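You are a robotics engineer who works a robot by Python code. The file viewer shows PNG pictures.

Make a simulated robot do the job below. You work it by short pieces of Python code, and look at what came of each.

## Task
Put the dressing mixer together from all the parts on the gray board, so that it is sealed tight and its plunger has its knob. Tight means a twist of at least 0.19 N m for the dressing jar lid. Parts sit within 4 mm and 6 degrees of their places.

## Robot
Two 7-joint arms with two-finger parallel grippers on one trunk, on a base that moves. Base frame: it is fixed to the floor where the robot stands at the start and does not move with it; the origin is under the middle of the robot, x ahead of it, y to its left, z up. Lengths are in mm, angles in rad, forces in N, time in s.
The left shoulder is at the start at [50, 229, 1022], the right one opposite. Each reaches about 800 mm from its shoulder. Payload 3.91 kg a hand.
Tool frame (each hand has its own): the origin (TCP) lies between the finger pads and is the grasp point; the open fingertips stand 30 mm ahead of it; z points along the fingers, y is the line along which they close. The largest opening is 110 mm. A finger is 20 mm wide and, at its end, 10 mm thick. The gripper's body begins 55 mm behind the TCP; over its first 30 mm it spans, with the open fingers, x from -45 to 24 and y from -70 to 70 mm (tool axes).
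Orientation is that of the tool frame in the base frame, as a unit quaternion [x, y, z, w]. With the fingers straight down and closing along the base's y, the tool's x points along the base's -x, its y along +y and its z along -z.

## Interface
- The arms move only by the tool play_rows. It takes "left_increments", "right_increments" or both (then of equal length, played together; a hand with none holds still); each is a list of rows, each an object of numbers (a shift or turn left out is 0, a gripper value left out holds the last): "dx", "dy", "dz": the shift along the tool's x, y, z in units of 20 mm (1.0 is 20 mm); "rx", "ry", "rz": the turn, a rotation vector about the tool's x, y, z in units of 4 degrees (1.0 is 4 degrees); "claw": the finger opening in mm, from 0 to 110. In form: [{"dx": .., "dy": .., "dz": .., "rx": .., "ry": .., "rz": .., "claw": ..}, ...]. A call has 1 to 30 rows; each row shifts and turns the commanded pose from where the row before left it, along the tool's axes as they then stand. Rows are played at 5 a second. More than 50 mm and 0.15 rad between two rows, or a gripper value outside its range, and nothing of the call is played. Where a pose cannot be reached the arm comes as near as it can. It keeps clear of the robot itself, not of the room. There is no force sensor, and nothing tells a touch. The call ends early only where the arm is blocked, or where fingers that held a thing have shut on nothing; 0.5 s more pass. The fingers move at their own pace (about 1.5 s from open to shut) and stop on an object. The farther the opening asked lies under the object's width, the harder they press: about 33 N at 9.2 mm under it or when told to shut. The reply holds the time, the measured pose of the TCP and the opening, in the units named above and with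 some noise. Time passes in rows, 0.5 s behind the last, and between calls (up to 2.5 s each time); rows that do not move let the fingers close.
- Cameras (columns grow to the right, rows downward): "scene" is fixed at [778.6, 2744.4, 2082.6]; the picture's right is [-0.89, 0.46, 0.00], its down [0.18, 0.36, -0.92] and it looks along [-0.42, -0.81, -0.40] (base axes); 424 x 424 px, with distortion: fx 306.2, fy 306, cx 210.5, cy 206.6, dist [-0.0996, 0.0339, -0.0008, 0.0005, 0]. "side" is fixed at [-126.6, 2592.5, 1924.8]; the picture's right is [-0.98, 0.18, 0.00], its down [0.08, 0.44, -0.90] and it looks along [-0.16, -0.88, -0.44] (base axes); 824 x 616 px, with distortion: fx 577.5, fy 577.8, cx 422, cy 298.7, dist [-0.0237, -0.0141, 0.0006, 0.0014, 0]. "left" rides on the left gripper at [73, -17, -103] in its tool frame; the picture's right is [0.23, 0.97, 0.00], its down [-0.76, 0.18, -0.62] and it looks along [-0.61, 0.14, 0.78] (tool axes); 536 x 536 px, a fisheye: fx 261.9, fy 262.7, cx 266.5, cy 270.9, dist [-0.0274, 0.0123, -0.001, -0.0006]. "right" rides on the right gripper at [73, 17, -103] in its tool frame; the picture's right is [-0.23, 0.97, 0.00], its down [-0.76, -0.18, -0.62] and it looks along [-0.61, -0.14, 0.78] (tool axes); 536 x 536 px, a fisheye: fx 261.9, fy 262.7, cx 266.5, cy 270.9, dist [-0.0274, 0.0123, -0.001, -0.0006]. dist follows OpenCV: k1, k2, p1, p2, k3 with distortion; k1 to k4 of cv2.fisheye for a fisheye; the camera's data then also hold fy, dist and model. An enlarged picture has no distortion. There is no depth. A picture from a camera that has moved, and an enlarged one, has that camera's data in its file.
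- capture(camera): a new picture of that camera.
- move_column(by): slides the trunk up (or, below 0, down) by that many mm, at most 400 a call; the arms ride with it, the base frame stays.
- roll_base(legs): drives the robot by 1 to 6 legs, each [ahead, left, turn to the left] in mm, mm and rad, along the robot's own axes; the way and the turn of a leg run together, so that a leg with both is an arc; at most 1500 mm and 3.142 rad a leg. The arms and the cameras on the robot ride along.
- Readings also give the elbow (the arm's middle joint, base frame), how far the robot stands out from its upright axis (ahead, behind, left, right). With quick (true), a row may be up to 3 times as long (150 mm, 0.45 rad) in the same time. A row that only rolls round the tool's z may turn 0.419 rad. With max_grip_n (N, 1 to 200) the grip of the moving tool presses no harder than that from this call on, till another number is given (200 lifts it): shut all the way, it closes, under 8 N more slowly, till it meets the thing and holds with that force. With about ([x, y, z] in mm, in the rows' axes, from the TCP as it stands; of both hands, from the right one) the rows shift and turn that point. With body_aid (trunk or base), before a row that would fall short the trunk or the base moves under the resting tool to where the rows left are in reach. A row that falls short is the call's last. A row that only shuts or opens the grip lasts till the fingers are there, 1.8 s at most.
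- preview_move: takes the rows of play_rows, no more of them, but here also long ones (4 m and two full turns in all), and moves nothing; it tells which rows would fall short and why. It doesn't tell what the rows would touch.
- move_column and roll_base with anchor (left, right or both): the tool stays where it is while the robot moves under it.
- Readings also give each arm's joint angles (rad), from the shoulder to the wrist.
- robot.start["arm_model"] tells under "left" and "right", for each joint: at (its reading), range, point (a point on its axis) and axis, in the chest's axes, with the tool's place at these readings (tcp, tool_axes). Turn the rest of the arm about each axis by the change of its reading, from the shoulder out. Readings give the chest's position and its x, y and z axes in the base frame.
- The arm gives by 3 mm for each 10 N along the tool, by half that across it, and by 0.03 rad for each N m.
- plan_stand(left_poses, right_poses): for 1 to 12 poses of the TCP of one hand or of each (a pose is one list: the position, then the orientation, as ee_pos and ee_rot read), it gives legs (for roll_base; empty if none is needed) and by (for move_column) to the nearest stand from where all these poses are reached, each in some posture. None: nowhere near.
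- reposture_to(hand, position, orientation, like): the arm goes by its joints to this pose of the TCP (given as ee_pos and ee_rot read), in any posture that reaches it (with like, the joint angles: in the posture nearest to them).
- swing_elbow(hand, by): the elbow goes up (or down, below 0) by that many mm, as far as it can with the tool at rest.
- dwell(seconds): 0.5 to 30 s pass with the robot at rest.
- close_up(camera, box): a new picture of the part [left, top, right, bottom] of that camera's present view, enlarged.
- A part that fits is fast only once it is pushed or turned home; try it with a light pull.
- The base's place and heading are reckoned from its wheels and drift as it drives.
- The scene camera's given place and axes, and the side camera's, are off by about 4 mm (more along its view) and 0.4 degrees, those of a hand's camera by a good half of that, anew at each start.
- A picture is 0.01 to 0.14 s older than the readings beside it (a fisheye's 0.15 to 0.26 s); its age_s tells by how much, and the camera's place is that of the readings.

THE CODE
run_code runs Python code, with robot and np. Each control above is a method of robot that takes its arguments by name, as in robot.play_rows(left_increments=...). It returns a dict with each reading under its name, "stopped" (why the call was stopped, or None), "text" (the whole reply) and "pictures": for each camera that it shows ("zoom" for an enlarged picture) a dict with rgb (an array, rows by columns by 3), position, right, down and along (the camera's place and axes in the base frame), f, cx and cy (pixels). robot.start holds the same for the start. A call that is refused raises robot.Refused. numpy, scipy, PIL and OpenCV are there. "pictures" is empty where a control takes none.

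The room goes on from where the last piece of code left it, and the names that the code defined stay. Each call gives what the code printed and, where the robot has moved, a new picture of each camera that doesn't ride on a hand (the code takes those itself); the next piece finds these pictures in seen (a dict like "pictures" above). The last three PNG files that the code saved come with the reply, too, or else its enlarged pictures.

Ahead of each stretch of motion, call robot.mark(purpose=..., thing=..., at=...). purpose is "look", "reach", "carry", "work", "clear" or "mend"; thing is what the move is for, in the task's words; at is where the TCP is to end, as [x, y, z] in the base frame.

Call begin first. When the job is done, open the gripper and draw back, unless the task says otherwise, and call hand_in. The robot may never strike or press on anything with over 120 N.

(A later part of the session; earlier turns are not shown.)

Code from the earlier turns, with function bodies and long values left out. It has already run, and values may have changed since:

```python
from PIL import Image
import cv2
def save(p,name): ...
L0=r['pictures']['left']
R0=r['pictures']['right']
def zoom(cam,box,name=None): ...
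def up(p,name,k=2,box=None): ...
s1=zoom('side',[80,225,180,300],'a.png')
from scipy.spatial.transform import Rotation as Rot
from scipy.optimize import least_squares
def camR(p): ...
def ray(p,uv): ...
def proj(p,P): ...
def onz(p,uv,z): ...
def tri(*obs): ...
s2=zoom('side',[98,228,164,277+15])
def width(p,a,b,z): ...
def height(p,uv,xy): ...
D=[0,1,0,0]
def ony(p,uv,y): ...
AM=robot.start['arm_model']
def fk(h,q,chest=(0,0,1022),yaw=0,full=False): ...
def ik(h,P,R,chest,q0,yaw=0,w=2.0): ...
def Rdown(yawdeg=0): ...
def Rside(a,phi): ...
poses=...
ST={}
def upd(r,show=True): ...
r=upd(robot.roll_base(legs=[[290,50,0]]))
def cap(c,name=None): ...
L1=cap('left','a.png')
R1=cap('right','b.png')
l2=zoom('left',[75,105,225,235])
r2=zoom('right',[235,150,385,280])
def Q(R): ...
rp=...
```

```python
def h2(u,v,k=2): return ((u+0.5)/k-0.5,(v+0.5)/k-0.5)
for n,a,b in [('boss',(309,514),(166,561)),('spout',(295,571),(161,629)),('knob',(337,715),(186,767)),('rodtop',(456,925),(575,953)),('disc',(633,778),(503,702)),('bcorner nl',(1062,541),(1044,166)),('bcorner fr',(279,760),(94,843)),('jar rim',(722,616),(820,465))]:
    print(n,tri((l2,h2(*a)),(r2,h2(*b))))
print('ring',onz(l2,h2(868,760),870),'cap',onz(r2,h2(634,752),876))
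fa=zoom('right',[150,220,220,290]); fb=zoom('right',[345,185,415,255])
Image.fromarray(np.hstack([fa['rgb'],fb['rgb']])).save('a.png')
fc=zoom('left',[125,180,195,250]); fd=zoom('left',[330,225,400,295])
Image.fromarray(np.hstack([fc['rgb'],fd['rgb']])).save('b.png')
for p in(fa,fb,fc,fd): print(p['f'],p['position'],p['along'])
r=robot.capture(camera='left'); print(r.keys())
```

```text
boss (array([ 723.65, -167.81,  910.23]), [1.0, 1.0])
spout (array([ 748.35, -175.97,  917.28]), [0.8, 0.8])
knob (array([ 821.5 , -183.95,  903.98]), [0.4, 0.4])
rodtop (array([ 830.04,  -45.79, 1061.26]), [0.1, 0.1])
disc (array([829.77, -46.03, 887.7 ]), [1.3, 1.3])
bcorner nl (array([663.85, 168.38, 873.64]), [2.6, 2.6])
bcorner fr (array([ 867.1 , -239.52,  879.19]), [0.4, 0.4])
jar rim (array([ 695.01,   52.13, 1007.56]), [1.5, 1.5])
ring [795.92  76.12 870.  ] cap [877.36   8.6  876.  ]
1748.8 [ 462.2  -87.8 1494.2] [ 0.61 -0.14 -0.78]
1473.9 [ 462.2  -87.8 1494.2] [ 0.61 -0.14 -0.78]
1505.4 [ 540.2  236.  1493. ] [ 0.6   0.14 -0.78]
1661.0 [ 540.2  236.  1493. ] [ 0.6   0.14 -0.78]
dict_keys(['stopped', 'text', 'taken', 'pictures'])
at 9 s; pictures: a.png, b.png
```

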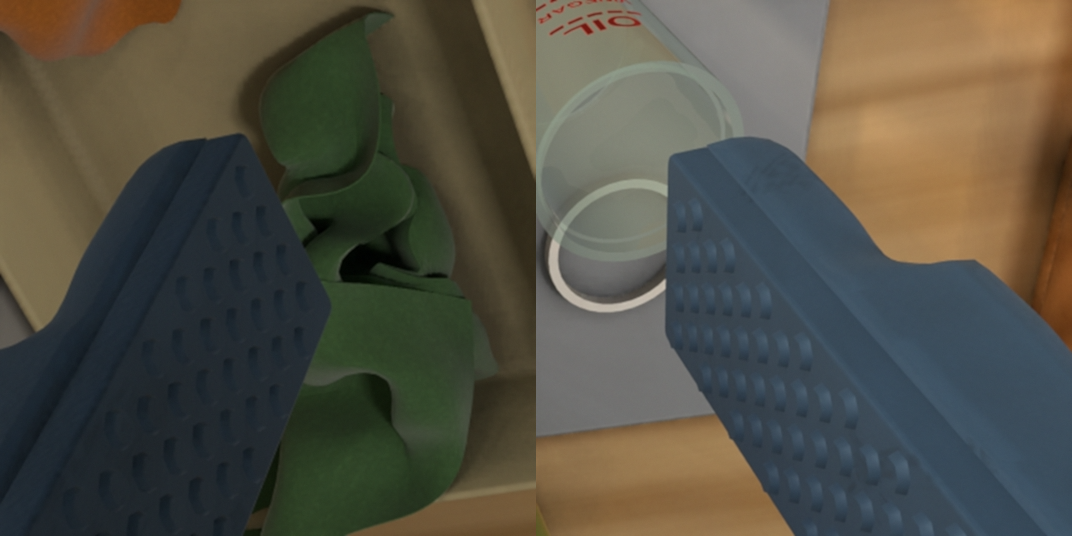

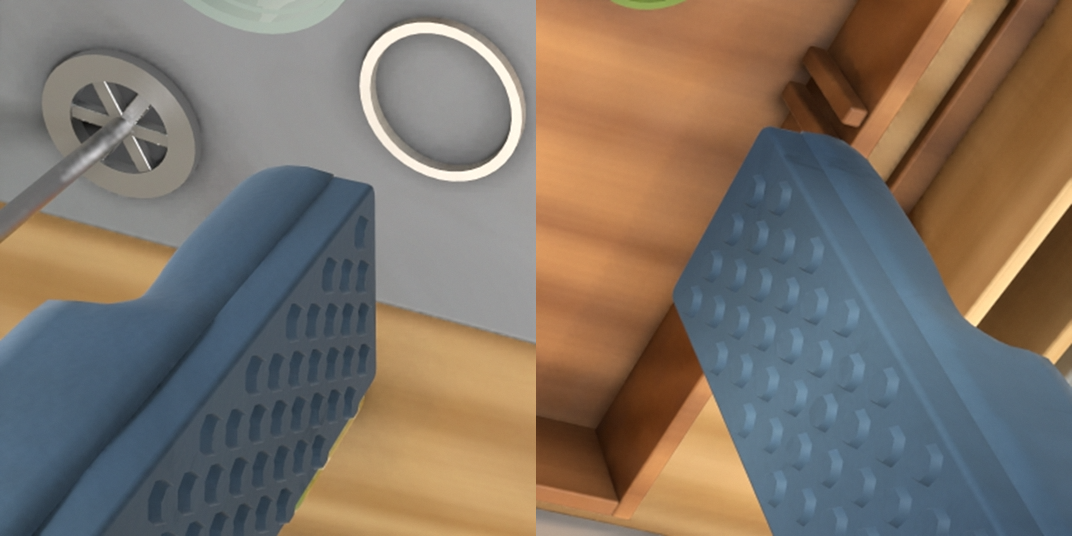

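```python
print(r['text'],r['taken'])
def pose(h): return np.array(ST[h+'_ee_pos'],float),Rot.from_quat(ST[h+'_ee_rot']).as_matrix()
for h,p,p0 in(('right',R1,R0),('left',L1,L0)):
    P,R=pose(h); print(h,R.T@(p['position']-P)); print(np.round(camR(p)@R,4).tolist())
    P=np.array(robot.start[h+'_ee_pos']);R=Rot.from_quat(robot.start[h+'_ee_rot']).as_matrix(); print(R.T@(p0['position']-P)); print(np.round(camR(p0)@R,4).tolist())
tips={'right':[(fa,(245,134),-1,1),(fa,(332,305),-1,-1),(fb,(669-536,155),1,1),(fb,(665.5-536,336),1,-1)],
      'left':[(fc,(374,184),-1,1),(fc,(377,379),-1,-1),(fd,(765-536,127),1,1),(fd,(672-536,294),1,-1)]}
for h in tips:
    P,R=pose(h)
    for p,uv,sy,sx in tips[h]:
        o,d=ray(p,uv); o=R.T@(o-P); d=R.T@d
        print(h,sx,sy,'on y',o+d*(sy*55-o[1])/d[1],'on z',o+d*(30-o[2])/d[2])
```

```text
taken 
right [  72.8   17.8 -102.2]
[[-0.2295, 0.9733, 0.0005], [-0.7617, -0.1792, -0.6227], [-0.6059, -0.1433, 0.7825]]
[  74.2   18.4 -101.3]
[[-0.2282, 0.9736, 0.0004], [-0.7618, -0.1782, -0.6228], [-0.6063, -0.1425, 0.7824]]
left [  74.01  -17.61 -102.52]
[[0.2285, 0.9735, -0.0023], [-0.7616, 0.1773, -0.6235], [-0.6065, 0.1442, 0.7819]]
[  73.4   -16.8  -101.62]
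[[0.2278, 0.9737, -0.0005], [-0.7606, 0.1776, -0.6245], [-0.608, 0.1427, 0.781]]
right 1 -1 on y [  6.   -55.    37.33] on z [  9.51 -51.17  30.  ]
right -1 -1 on y [-13.63 -55.    37.05] on z [ -9.25 -51.31  30.  ]
right 1 1 on y [14.92 55.   17.95] on z [ 9.12 58.73 30.  ]
right -1 1 on y [-2.7  55.   18.23] on z [-10.07  58.64  30.  ]
left 1 -1 on y [ 13.36 -55.    23.68] on z [ 10.32 -56.87  30.  ]
left -1 -1 on y [ -6.37 -55.    24.15] on z [-10.09 -56.73  30.  ]
left 1 1 on y [12.88 55.   23.73] on z [ 9.84 58.61 30.  ]
left -1 1 on y [-6.11 55.   23.92] on z [-9.96 58.49 30.  ]
at 9 s; pictures: none, as the robot has not moved
```

```python
g1=zoom('side',[80,95,200,195],'a.png')
g2=zoom('scene',[66,135,110,182]); up(g2,'b.png',2)
def ov(p,polys,name=None,k=1,col=(255,0,0)):
    im=cv2.resize(p['rgb'],None,fx=k,fy=k,interpolation=cv2.INTER_CUBIC).copy()
    for P in polys:
        uv=(proj(p,P)+0.5)*k-0.5
        if len(uv)==1: cv2.circle(im,tuple(np.int32(uv[0]*16)),3*16,col,1,cv2.LINE_AA,4)
        else: cv2.polylines(im,[np.int32(uv*16)],False,col,1,cv2.LINE_AA,4)
    if name: Image.fromarray(im).save(name)
    return im
P,R=pose('left')
box=[np.array([[-45,-70,z],[24,-70,z],[24,70,z],[-45,70,z],[-45,-70,z]])@R.T+P for z in(-55,-85)]
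ov(g1,box+[[P+R@np.array([73,-17,-103])],[P+R@np.array([0,55,30])],[P+R@np.array([0,-55,30])]],'c.png');
for uv in [(88,287),(437,340),(55,345),(457,388)]:
    o,d=ray(L1,uv); o=R.T@(o-P)+np.array([-3,0,6]); d=R.T@d; print(o+d*(-55-o[2])/d[2],o+d*(15-o[0])/d[0])
```

```text
[ 23.08 -53.94 -55.  ] [ 15.   -60.06 -48.  ]
[ 23.03  52.39 -55.  ] [ 15.    64.1  -48.06]
[-17.67 -84.37 -55.  ] [ 15.   -59.77 -70.3 ]
[-17.35 110.77 -55.  ] [ 15.    63.77 -70.2 ]
at 9 s; pictures: a.png, b.png, c.png
```

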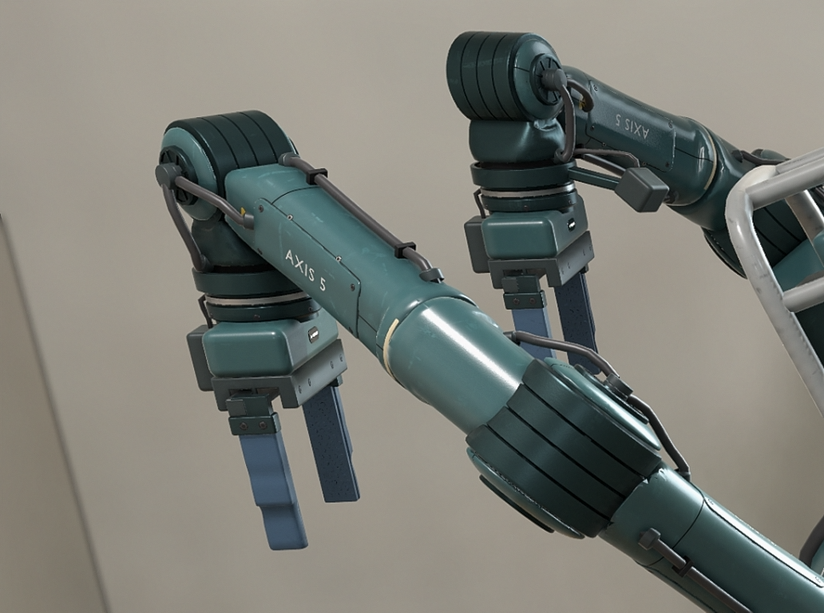

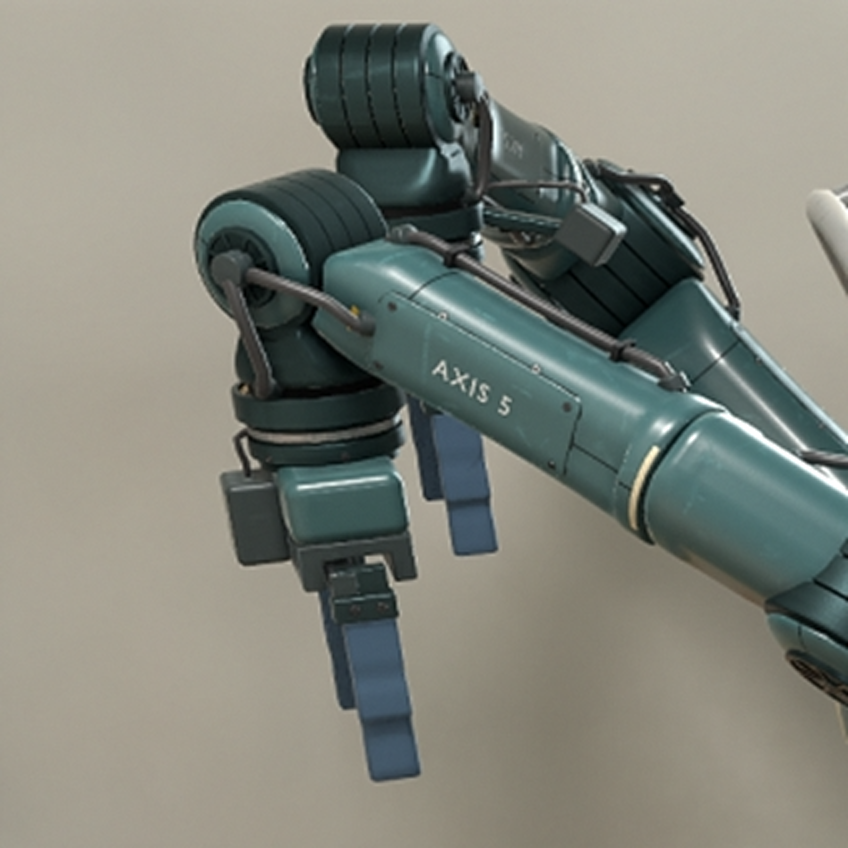

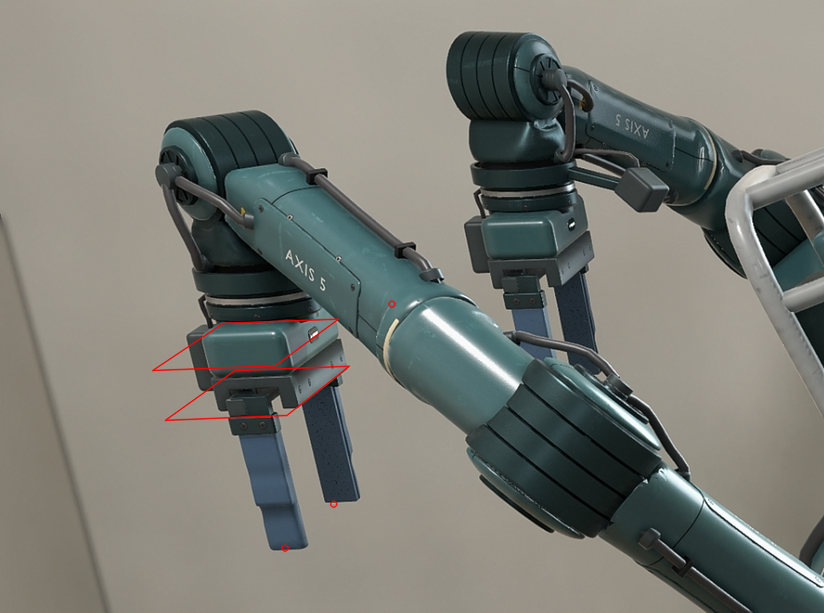

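```python
from scipy.spatial.transform import Slerp
def orth(M):
    u,s,vt=np.linalg.svd(M); return u@vt
MR={'right':orth(np.array([[-0.2282,0.9736,0.0],[-0.7616,-0.1785,-0.6230],[-0.6065,-0.1422,0.7823]])),
    'left':orth(np.array([[0.2282,0.9736,0.0],[-0.7616,0.1785,-0.6230],[-0.6065,0.1422,0.7823]]))}
MP={'right':np.array([73.4,17.4,-102.4]),'left':np.array([73.4,-17.4,-102.4])}
CAL={'right':np.zeros(6),'left':np.zeros(6)}
def toolof(p,h):
    R=orth(camR(p).T@MR[h]); return np.array(p['position'])-R@MP[h],R
def fix(p,h,c=None,tool=None):
    c=CAL[h] if c is None else c
    P,R=toolof(p,h) if tool is None else tool
    M=(R@Rot.from_rotvec(c[3:]/1000).as_matrix()@MR[h].T).T
    q=dict(p); q.update(position=P+R@(MP[h]+c[:3]),right=M[0],down=M[1],along=M[2]); return q
I3=(np.zeros(3),np.eye(3))
TIPW={'right':110.2,'left':109.8}
def tipres(h,c):
    out=[]
    for p,uv,sy,sx in tips[h]:
        out+=list((proj(fix(p,h,c,I3),[sx*9.6,sy*55,30])[0]-uv)/p['f']*160/0.15)
    return np.array(out)
for h in CAL:
    s=least_squares(lambda c:np.r_[tipres(h,c),c[:3]/3.5,c[3:]/3.5],np.zeros(6)); CAL[h]=s.x; print(h,s.x,s.fun[:8])
for n,a,b in [('boss',(309,514),(166,561)),('spout',(295,571),(161,629)),('knob',(337,715),(186,767)),('rodtop',(456,925),(575,953)),('disc',(633,778),(503,702)),('bcorner nl',(1062,541),(1044,166)),('bcorner fr',(279,760),(94,843)),('jar rim',(722,616),(820,465))]:
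    print(n,tri((fix(l2,'left'),h2(*a)),(fix(r2,'right'),h2(*b))))

CMD={h:dict(P=pose(h)[0],R=pose(h)[1],g=110.) for h in('left','right')}
def dense(h,wps,rnd=30):
    # wps: list of (P,R or None,claw or None); corners rounded by rnd mm
    P=[CMD[h]['P']];R=[CMD[h]['R']];G=[CMD[h]['g']]
    for w in wps:
        P.append(np.array(w[0],float)); R.append(R[-1] if len(w)<2 or w[1] is None else w[1]); G.append(G[-1] if len(w)<3 or w[2] is None else w[2])
    L=[max(np.linalg.norm(P[i+1]-P[i]),300*np.linalg.norm(Rot.from_matrix(R[i].T@R[i+1]).as_rotvec()),1e-3) for i in range(len(wps))]
    S=np.r_[0,np.cumsum(L)]; sl=Slerp(S,Rot.from_matrix(np.array(R))); P=np.array(P)
    def at(s):
        w=min(rnd,s,S[-1]-s); ss=np.clip(s+np.linspace(-w,w,15),0,S[-1])
        return np.array([np.interp(ss,S,P[:,k]).mean() for k in range(3)]),sl(ss).mean().as_matrix(),float(np.interp(s,S,G))
    return at,S[-1]
def prof(n):
    v=np.minimum(np.minimum(np.arange(n)+0.7,n-1-np.arange(n)+0.5)/2.5,1); return np.cumsum(v)/v.sum()
def nrows(L,step):
    n=1
    while L*np.diff(np.r_[0,prof(n)]).max()>step: n+=1
    return n
def rows_from(h,seq):
    P,R,g=CMD[h]['P'],CMD[h]['R'],CMD[h]['g']; rows=[]
    for P1,R1_,g1_ in seq:
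        d=R.T@(P1-P)/20; rv=np.degrees(Rot.from_matrix(R.T@R1_).as_rotvec())/4
        row=dict(zip(['dx','dy','dz','rx','ry','rz'],map(float,np.r_[d,rv])))
        if abs(g1_-g)>1e-6: row['claw']=float(np.clip(g1_,0,110))
        rows.append(row); P,R,g=P1,R1_,g1_
    return rows
def go(left=None,right=None,step=36,rnd=30,preview=False,tail=None,**kw):
    W={h:w for h,w in(('left',left),('right',right)) if w}
    A={h:dense(h,w,rnd) for h,w in W.items()}
    n=max(nrows(L,step) for at,L in A.values())
    seq={h:[at(min(s,1)*L) for s in prof(n)] for h,(at,L) in A.items()}
    if tail:
        for h in seq: seq[h].append(seq[h][-1][:2]+(tail.get(h,seq[h][-1][2]),))
    args={h+'_increments':rows_from(h,seq[h]) for h in seq}
    if preview:
        print(n,'rows;',robot.preview_move(**args)['text']); return
    r=upd(robot.play_rows(**args,**kw))
    for h in seq:
        CMD[h].update(P=seq[h][-1][0],R=seq[h][-1][1],g=seq[h][-1][2])
    report(r,seq); return r
def report(r,hs):
    for h in hs:
        P,R=pose(h); print('  err',h,P-CMD[h]['P'],1000*Rot.from_matrix(R@CMD[h]['R'].T).as_rotvec(),'chest',r['chest position'])
    if r['stopped'] or 'short' in r['text']: print(r['text'])
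def grip(h,w,**kw):
    r=upd(robot.play_rows(**{h+'_increments':[{'claw':w}]},**kw)); CMD[h]['g']=w; report(r,[h]); return r
go(right=[((800,-55,1230),Rdown(0),60),((830,-46,1125),Rdown(0),40)],left=[((730,250,1150),Rdown(25),90)],preview=True)
```

```text
right [-0.15 -3.33  0.22  2.15 -0.63 -2.65] [-0.66 -0.89  0.95  1.21 -0.18 -0.1  -0.07 -0.12]
left [-2.82  0.09  5.97 -0.06 -0.19 -0.68] [ 0.56  1.17 -0.62 -1.11  0.17 -1.06 -0.19  0.94]
boss (array([ 730.05, -173.46,  896.27]), [1.7, 1.7])
spout (array([ 755.17, -181.68,  903.58]), [1.6, 1.6])
knob (array([ 829.38, -189.51,  890.66]), [1.5, 1.5])
rodtop (array([ 836.45,  -48.07, 1052.34]), [1.2, 1.2])
disc (array([836.5 , -48.75, 875.93]), [2.0, 2.0])
bcorner nl (array([667.34, 168.22, 863.24]), [2.2, 2.2])
bcorner fr (array([ 876.05, -246.21,  865.23]), [1.7, 1.7])
jar rim (array([699.3 ,  50.99, 998.15]), [1.6, 1.6])
15 rows; every row is in reach
at 9 s; pictures: scene, side
```

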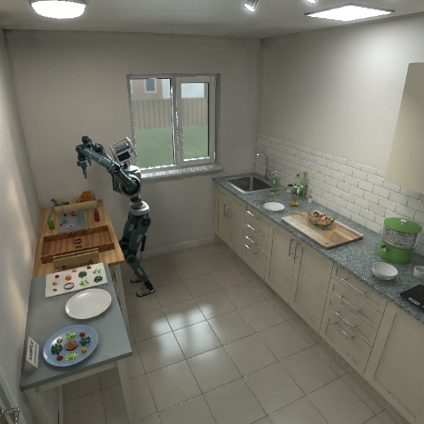

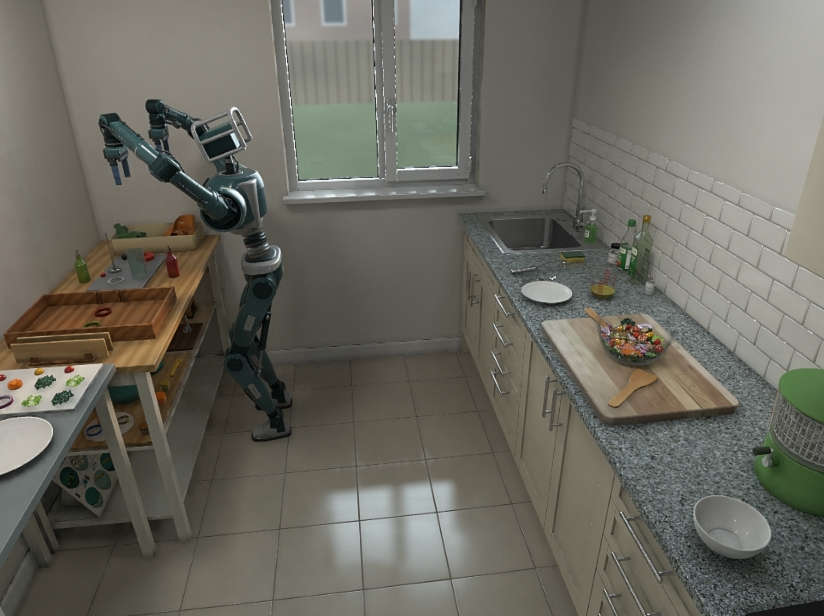

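```python
robot.mark(purpose='reach',thing='plunger',at=[836,-48,1045])
r=go(right=[((800,-55,1230),Rdown(0),65),((836,-48,1120),Rdown(0),45)],rnd=70)
R2=cap('right','a.png')
def zoomat(cam,P,rad,base=None,name=None,k=2):
    p=base if base is not None else cap(cam)
    q=fix(p,cam) if cam in CAL else p
    P=np.atleast_2d(np.array(P,float))
    pts=np.vstack([c+rad*np.array(d) for c in P for d in [(1,0,0),(-1,0,0),(0,1,0),(0,-1,0),(.7,.7,0),(-.7,.7,0),(.7,-.7,0),(-.7,-.7,0),(0,0,.5),(0,0,-.5)]])
    uv=proj(q,pts); lo=uv.min(0);hi=uv.max(0); H,W=p['rgb'].shape[:2]
    box=[int(max(0,lo[0])),int(max(0,lo[1])),int(min(W,hi[0]+1)),int(min(H,hi[1]+1))]
    z=zoom(cam,box); z['hand']=cam
    if name: up(z,name,k)
    return z
r3=zoomat('right',[[836,-48,870],[836,-48,1000],[875,5,870]],33,R2,'b.png')
r3b=zoomat('right',[[836,-48,1052],[836,-48,1090]],28,R2,'c.png')
```

```text
t 12.9 stopped None
  left [614.1, 253.4, 1390.2] [0.0, 1.0, -0.001, -0.001] 109.8 [2.569, 0.609, -1.901, 1.346, 2.313, -2.012, 0.77]
  right [834.7, -49.8, 1120.5] [0.0, 1.0, 0.0, 0.001] 46.2 [1.822, 0.023, -1.915, 0.572, -1.155, 1.604, -2.63]
  err right [-1.3 -1.8  0.5] [ 0. -2.  0.] chest [213.0, 38.1, 1222.1]
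at 13 s; pictures: scene, side, a.png, b.png, c.png
```

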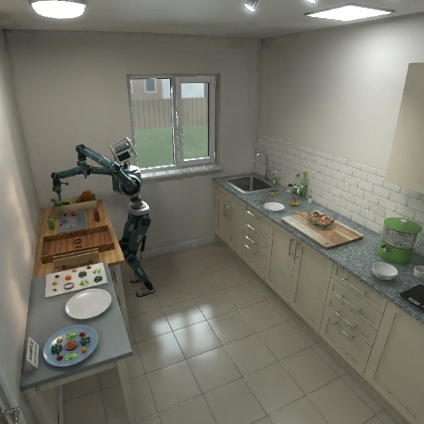

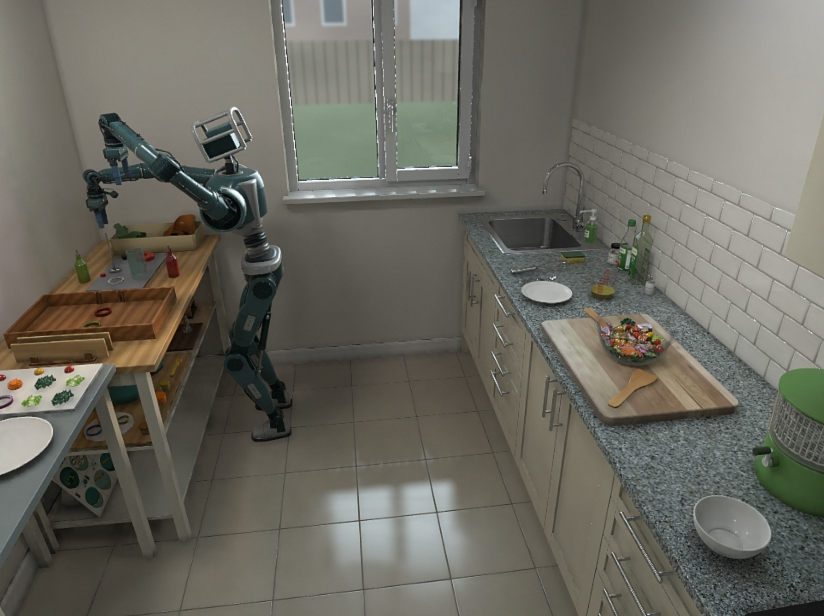

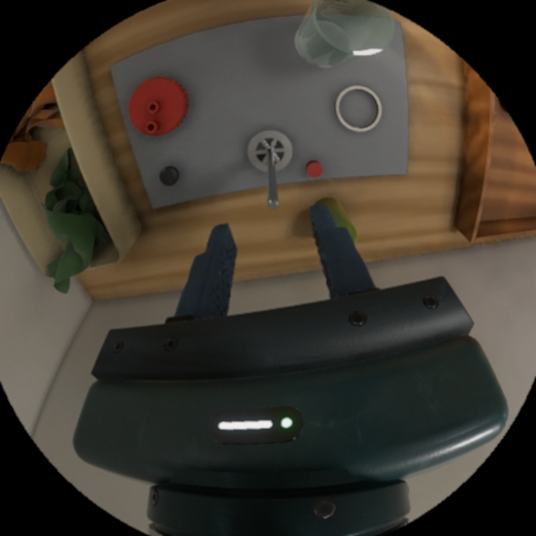

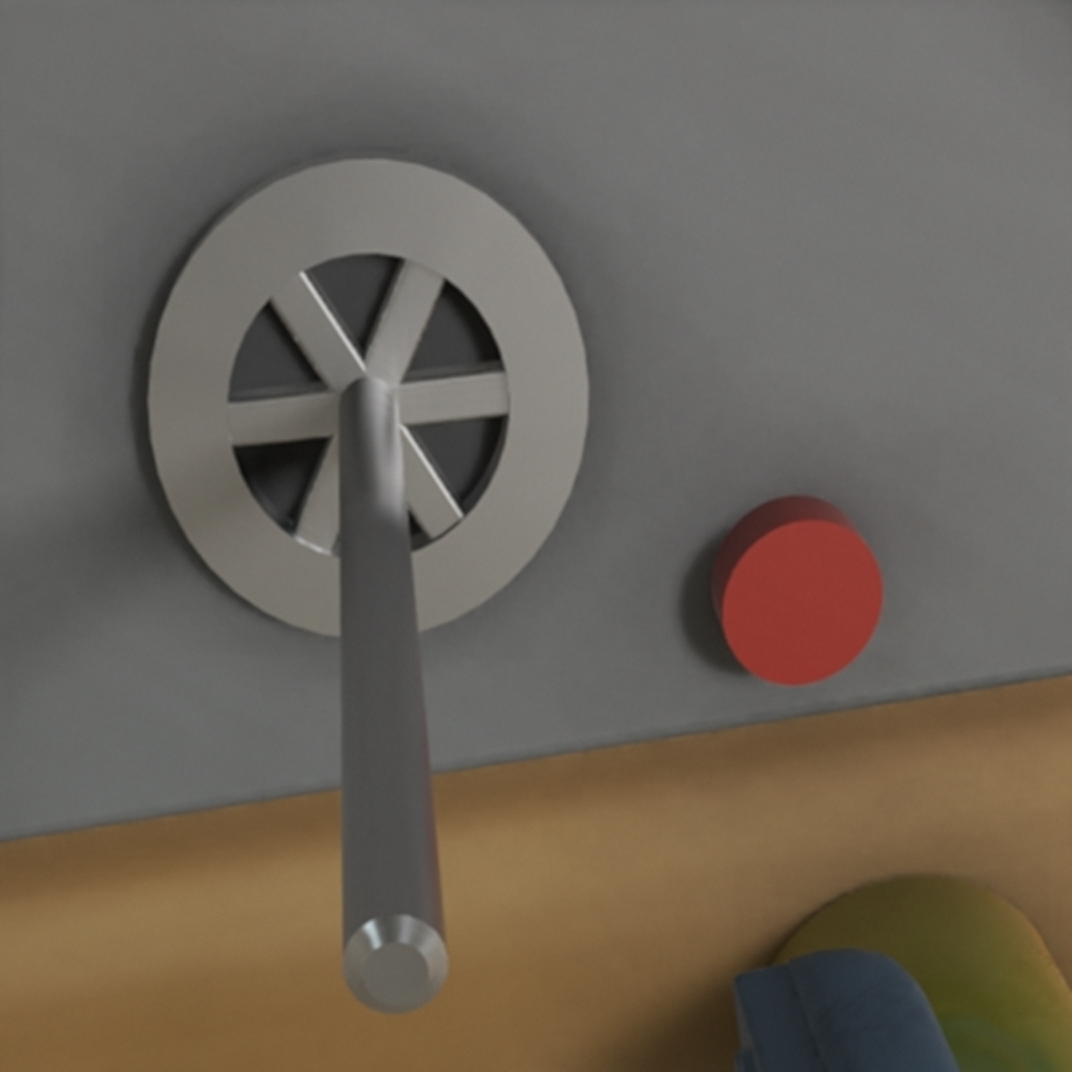

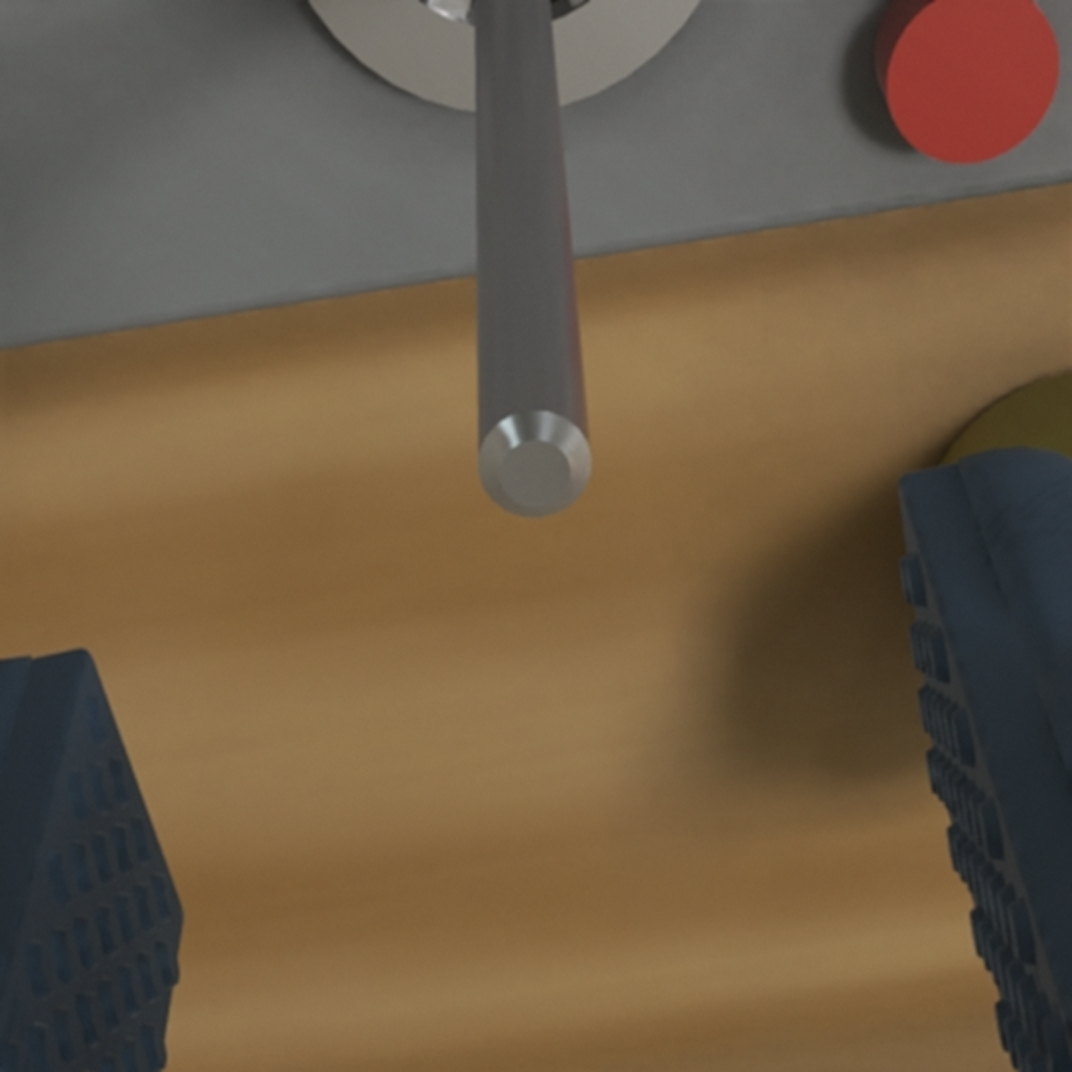

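```python
r3c=zoomat('right',[[730,-173,890],[815,-189,880]],45,R2,'a.png')
r3d=zoomat('right',[[797,76,870],[700,51,998]],40,R2,'b.png')
print(toolof(R2,'right')[0],Rot.from_matrix(toolof(R2,'right')[1]@Rdown(0).T).as_rotvec()*1000)
s3=zoom('side',[84,205,150,255],'c.png')
```

```text
[ 836.92  -48.41 1119.04] [-0.74 -1.78  2.27]
at 13 s; pictures: a.png, b.png, c.png
```

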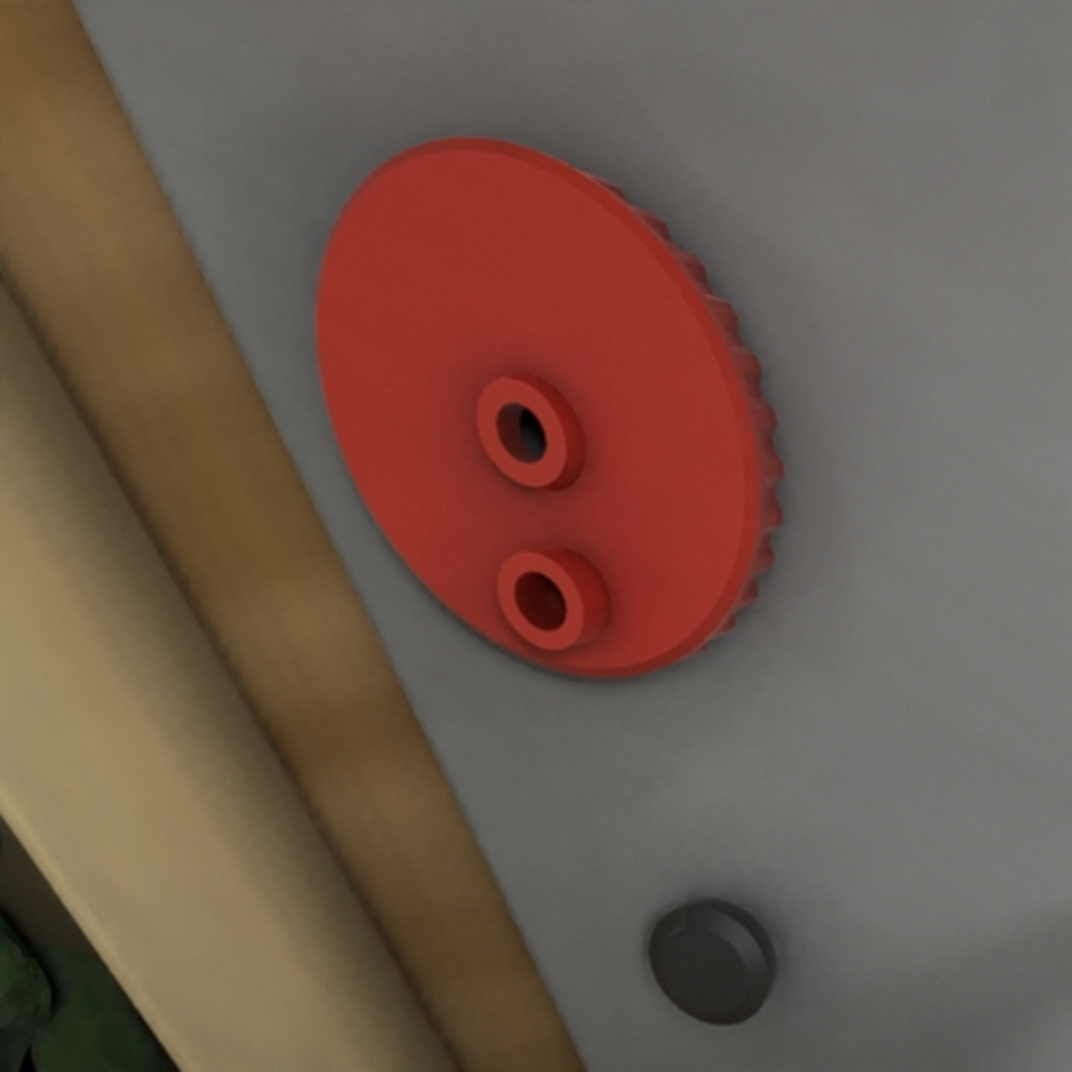

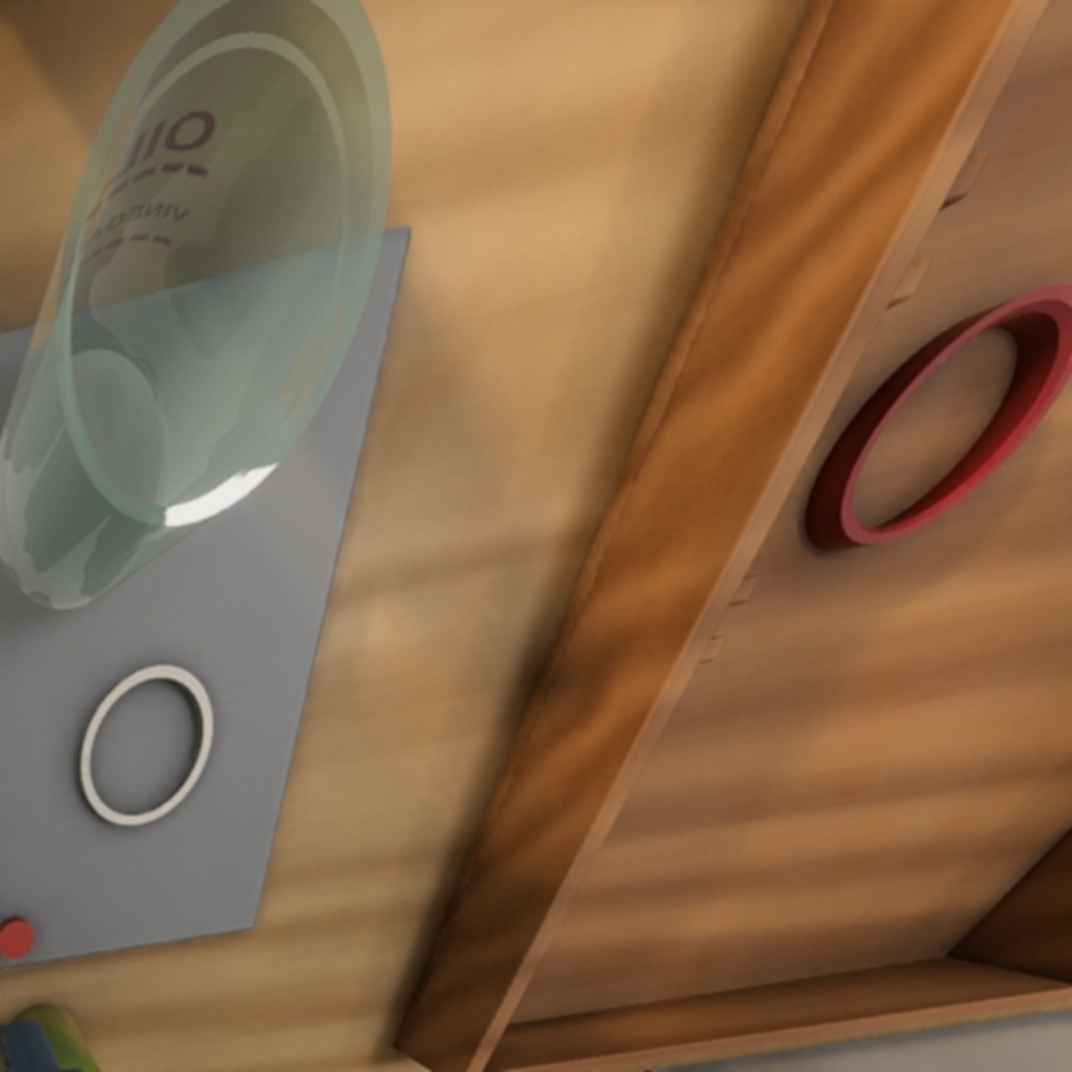

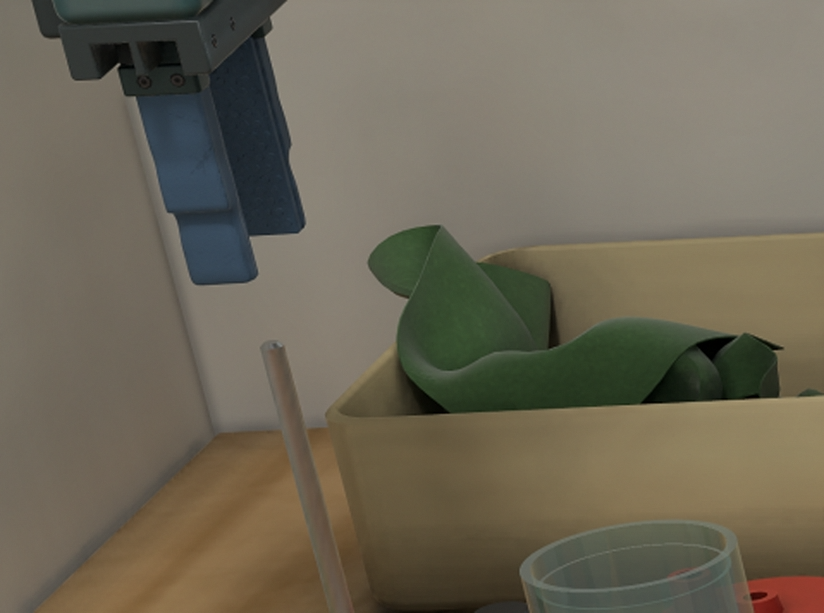

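```python
for p in (R2,r3,r3b,r3c,r3d,cap('right')):
    P,R=toolof(p,'right'); print(P,Rot.from_matrix(R@Rdown(0).T).as_rotvec()*1000,p['age_s'])
l2['hand']='left';r2['hand']='right'
for p in (s1,s2,s3): p['hand']='side'
OBS=[]
def ob(p,name,uv,k=2,sig=0.6): OBS.append((p,name,np.array(h2(*uv,k)),sig))
for n,a,b in [('boss',(309,514),(166,561)),('spout',(295,571),(161,629)),('knob',(337,715),(186,767)),('rodtop',(456,926),(575,955)),('disc',(633,778),(503,702)),('bnl',(1060,540),(1044,166)),('bfr',(279,760),(94,843))]:
    ob(l2,n,a);ob(r2,n,b)
ob(r2,'cap',(634,752)); ob(l2,'bfl',(987,947)); ob(l2,'bnr',(153,234))
ob(r3,'cap',(802,602)); ob(r3,'disc',(369,402),sig=1); ob(r3,'rodtop',(397,975)); ob(r3b,'rodtop',(535,475))
ob(r3c,'boss',(521,433));ob(r3c,'spout',(541,601));ob(r3c,'knob',(700,968),sig=1)
ob(r3d,'bnl',(410,229));ob(r3d,'bfl',(253,927));ob(r3d,'cap',(17,940))
ob(s2,'rodtop',(164,48),1);ob(s2,'cap',(137,436),1);ob(s2,'boss',(545,246),1);ob(s2,'knob',(344,260),1,1);ob(s2,'disc',(256.5,398),1)
ob(s1,'bfl',(50,538),1);ob(s1,'bfr',(321,255),1);ob(s1,'bnr',(718,238),1)
SIDE=np.zeros(6)
def fixs(p,c=None):
    c=SIDE if c is None else c
    M=orth(camR(p))@Rot.from_rotvec(c[3:]/1000).as_matrix().T
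    q=dict(p); q.update(position=np.array(p['position'])+c[:3],right=M[0],down=M[1],along=M[2]); return q
def F(p): return fixs(p) if p['hand']=='side' else fix(p,p['hand'])
PT={}
def bundle():
    global SIDE
    names=sorted({o[1] for o in OBS})
    for n in names:
        if n not in PT: PT[n]=tri(*[(F(p),uv) for p,m,uv,s in OBS if m==n])[0]
    def res(x):
        c={'right':x[:6],'left':x[6:12],'side':x[12:18]}; X=dict(zip(names,x[18:].reshape(-1,3)))
        out=[]; cache={}
        for p,n,uv,s in OBS:
            if id(p) not in cache: cache[id(p)]=fixs(p,c['side']) if p['hand']=='side' else fix(p,p['hand'],c[p['hand']])
            q=cache[id(p)]; d=(X[n]-q['position'])@q['along']
            sg=np.hypot(s,0 if p['hand']=='side' else 0.3*p['f']/d)
            out+=list((proj(q,X[n])[0]-uv)/sg)
        zs=np.array([X[n][2] for n in('bnl','bfl','bfr','bnr')])
        return np.r_[out,tipres('right',c['right']),tipres('left',c['left']),x[:12]/3.5,x[12:15]/8,x[15:18]/8,(zs-zs.mean())/0.3,(X['rodtop']-X['disc'])[:2]/0.3]
    s=least_squares(res,np.r_[CAL['right'],CAL['left'],SIDE,np.concatenate([PT[n] for n in names])],loss='soft_l1')
    CAL['right']=s.x[:6];CAL['left']=s.x[6:12];SIDE=s.x[12:18]; PT.update(zip(names,s.x[18:].reshape(-1,3)))
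    print(CAL,SIDE); 
    for n in names: print(n,PT[n])
    e=s.fun[:2*len(OBS)].reshape(-1,2); print('rms',np.sqrt((e**2).mean()),[(o[0]['hand'],o[1],x) for o,x in zip(OBS,e) if np.abs(x).max()>2])
bundle()
```

```text
[ 836.92  -48.41 1119.04] [-0.74 -1.78  2.27] 0.175
[ 836.92  -48.41 1119.04] [-0.74 -1.78  2.27] 0.175
[ 836.92  -48.41 1119.04] [-0.74 -1.78  2.27] 0.175
[ 836.92  -48.41 1119.04] [-0.74 -1.78  2.27] 0.175
[ 836.92  -48.41 1119.04] [-0.74 -1.78  2.27] 0.175
[ 836.92  -48.41 1119.04] [-0.74 -1.78  2.27] 0.175
{'right': array([ 0.  , -3.82,  0.19, -0.4 , -1.33, -3.93]), 'left': array([-2.01, -0.25,  6.54, -1.58, -7.19, -2.31])} [-0.5  -3.81  3.34  3.99 -3.32  2.37]
bfl [905.32 153.1  865.15]
bfr [ 878.15 -244.89  865.26]
bnl [668.5  168.61 865.27]
bnr [ 645.06 -229.33  865.25]
boss [ 732.81 -172.86  895.41]
cap [875.21   6.57 880.88]
disc [838.77 -47.11 874.61]
knob [ 832.84 -189.14  889.14]
rodtop [ 838.82  -47.12 1053.14]
spout [ 758.06 -180.97  902.18]
rms 1.0273135844972872 [('left', 'bnr', array([0.01, 6.84])), ('right', 'knob', array([2.  , 0.18]))]
at 13 s; pictures: none, as the robot has not moved
```

```python
robot.mark(purpose='reach',thing='plunger',at=[838,-47,1044])
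r=go(right=[((838,-46.7,1095),None,32),((838,-46.7,1044),None,24)],step=22,tail={'right':0},max_grip_n=25)
R3=cap('right','a.png'); P,R=toolof(R3,'right'); print(P,Rot.from_matrix(R@Rdown(0).T).as_rotvec()*1000)
r4=zoomat('right',[[838,-47,870],[838,-47,1020],[875,5,870]],33,R3,'b.png')
```

```text
t 15.5 stopped None
  left [614.0, 253.4, 1390.3] [0.0, 1.0, -0.001, -0.001] 109.8 [2.569, 0.611, -1.901, 1.349, 2.311, -2.009, 0.77]
  right [838.7, -48.6, 1045.3] [0.0, 1.0, 0.0, 0.0] 7.2 [1.716, 0.035, -1.977, 0.623, -1.161, 1.463, -2.608]
  err right [ 0.7 -1.9  1.3] [0. 0. 0.] chest [213.3, 35.8, 1222.5]
[ 839.45  -47.29 1043.57] [ 0.53 -1.09  2.06]
at 16 s; pictures: scene, side, a.png, b.png
```

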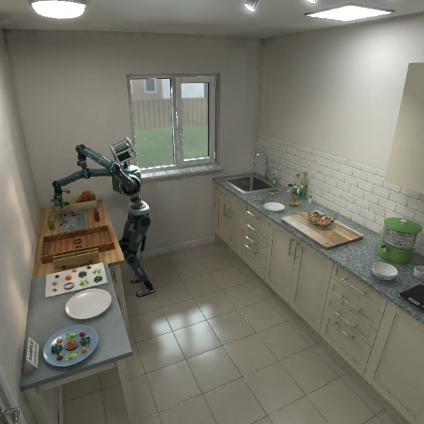

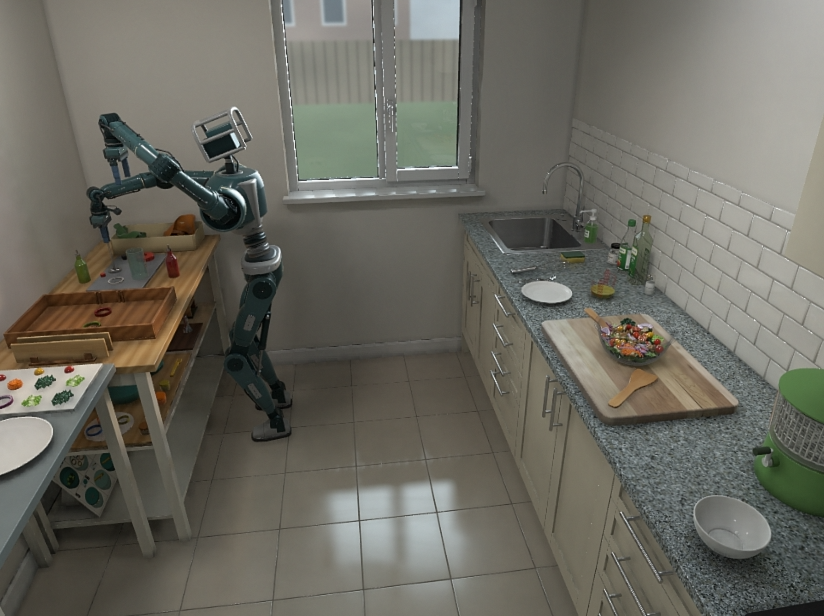

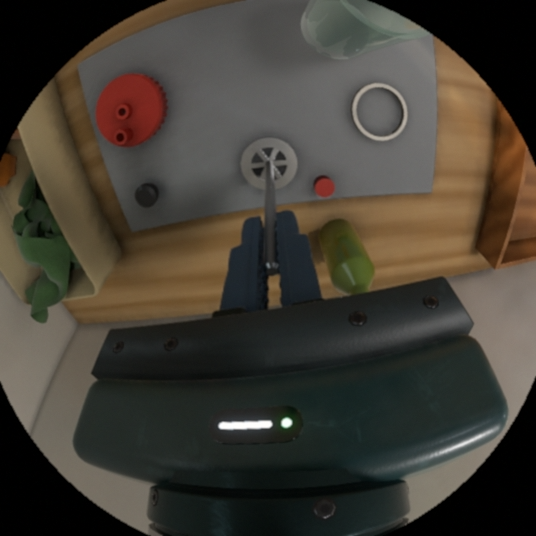

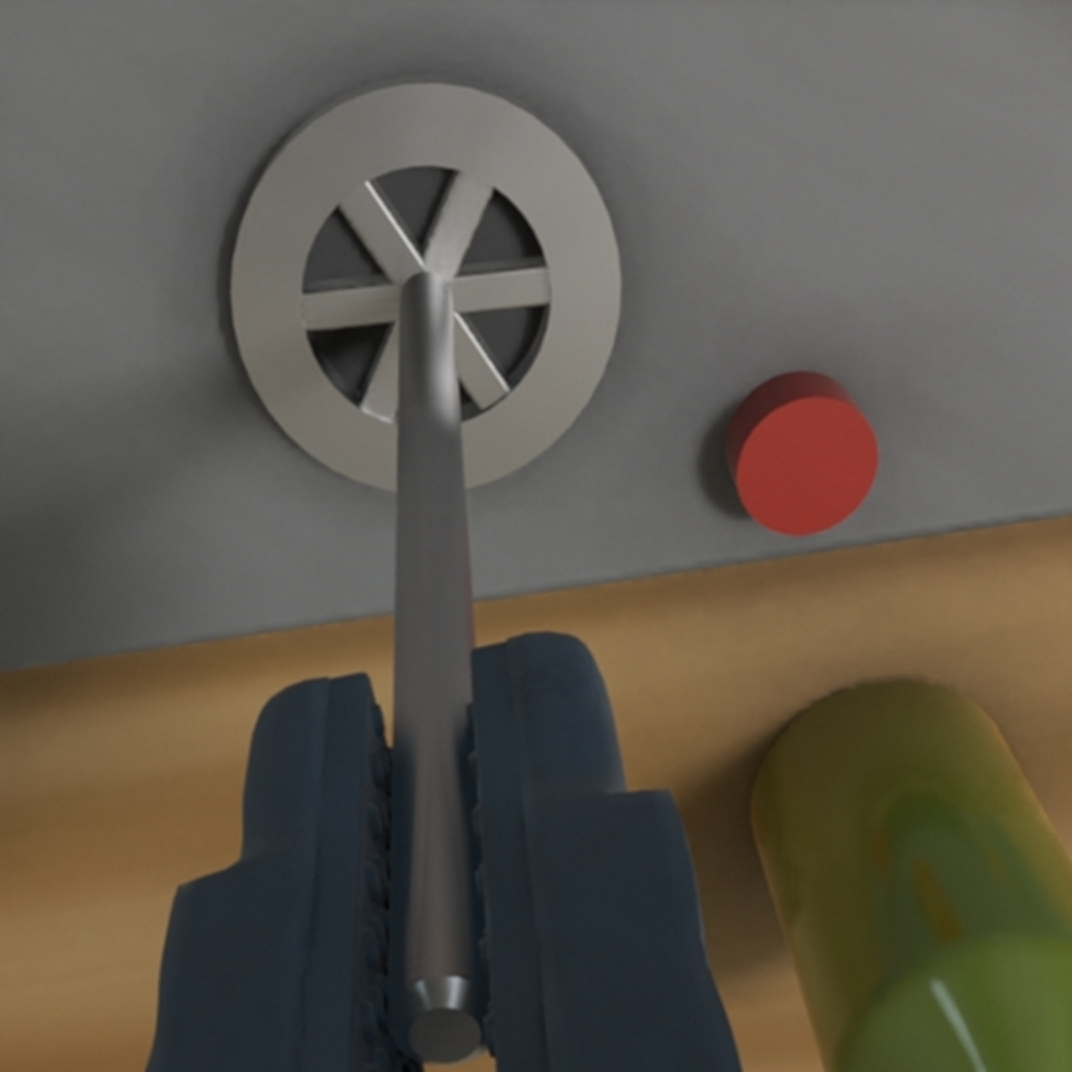

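```python
from scipy.ndimage import map_coordinates,gaussian_filter,gaussian_filter1d
def circ(c,r,n=90,R=np.eye(3)):
    a=np.linspace(0,2*np.pi,n+1); return np.array(c)+r*np.c_[np.cos(a),np.sin(a),0*a]@R.T
def fitc(pts):
    pts=np.array(pts)[:,:2]; c=pts.mean(0)
    s=least_squares(lambda x:np.linalg.norm(pts-x[:2],axis=1)-x[2],np.r_[c,np.linalg.norm(pts-c,axis=1).mean()],loss='soft_l1',f_scale=0.15)
    return s.x,np.median(np.abs(s.fun))
def rect(q,c,half,res=0.12,name=None,circles=()):
    # top view of plane z=c[2]; picture right = +y, picture down = +x
    n=int(2*half/res); g=(np.arange(n)-(n-1)/2)*res
    X,Y=np.meshgrid(g,g,indexing='ij'); uv=proj(q,np.c_[X.ravel()+c[0],Y.ravel()+c[1],np.full(n*n,c[2])]).reshape(n,n,2).astype(np.float32)
    im=cv2.remap(q['rgb'],uv[...,0],uv[...,1],cv2.INTER_CUBIC)
    for r in circles:
        for a in range(0,360,20): cv2.ellipse(im,(int((n-1)*8),int((n-1)*8)),(int(r/res*16),)*2,0,a,a+6,(255,255,0),1,cv2.LINE_AA,4)
    if name: Image.fromarray(im).save(name)
    return im
def edges(q,c,r,w=1.5,sign=0,ang=(0,360),n=120,ch=None):
    im=gaussian_filter(q['rgb'].astype(float),(0.7,0.7,0)); t=np.linspace(-w,w,41); out=[]
    for a in np.radians(np.linspace(*ang,n,endpoint=False)):
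        d=np.array([np.cos(a),np.sin(a),0]); Pn=np.array(c)+np.outer(r+t,d); uv=proj(q,Pn)
        if uv.min()<1 or uv[:,0].max()>im.shape[1]-2 or uv[:,1].max()>im.shape[0]-2: continue
        v=np.array([map_coordinates(im[...,k],[uv[:,1],uv[:,0]],order=1) for k in range(3)])
        g=gaussian_filter1d(v,1.5,axis=1,order=1,mode='nearest')
        if ch is not None: s=np.array(ch)@g
        else: s=np.linalg.norm(g,axis=0) if sign==0 else sign*g.sum(0)
        i=np.argmax(s)
        if 1<i<39 and s[i]>0.3: out.append(np.array(c)+d*(r+t[i]+(t[1]-t[0])*0.5*(s[i-1]-s[i+1])/(s[i-1]-2*s[i]+s[i+1])))
    return np.array(out)
def findc(q,c,r,w=1.5,it=2,**kw):
    c=np.array(c,float)
    for i in range(it):
        E=edges(q,c,r,w if i==0 else min(w,1.0),**kw); x,e=fitc(E); c[:2]=x[:2]; r=x[2]
    return c,round(r,2),round(e,2),len(E)
J=tri((F(l2),h2(722,616)),(F(r2),h2(820,465)),(F(s2),(442.5,216.5))); print(J); J=J[0]
Image.fromarray(np.vstack([np.hstack([rect(F(p),J,45,0.17,circles=(36,33)) for p in pp]) for pp in((l2,r2),(r3d,s2))])).save('a.png')
print('disc',findc(F(r4),[838.8,-47.1,873],30,ch=(-1,-1,0)),findc(F(r3),[838.8,-47.1,873],30,ch=(-1,-1,0)))
```

```text
(array([702.  ,  52.19, 997.28]), [1.1, 0.3, 1.3])
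disc (array([839.62, -47.49, 873.  ]), np.float64(29.87), np.float64(0.04), 113) (array([839.81, -47.3 , 873.  ]), np.float64(29.78), np.float64(0.03), 113)
at 16 s; pictures: a.png
```

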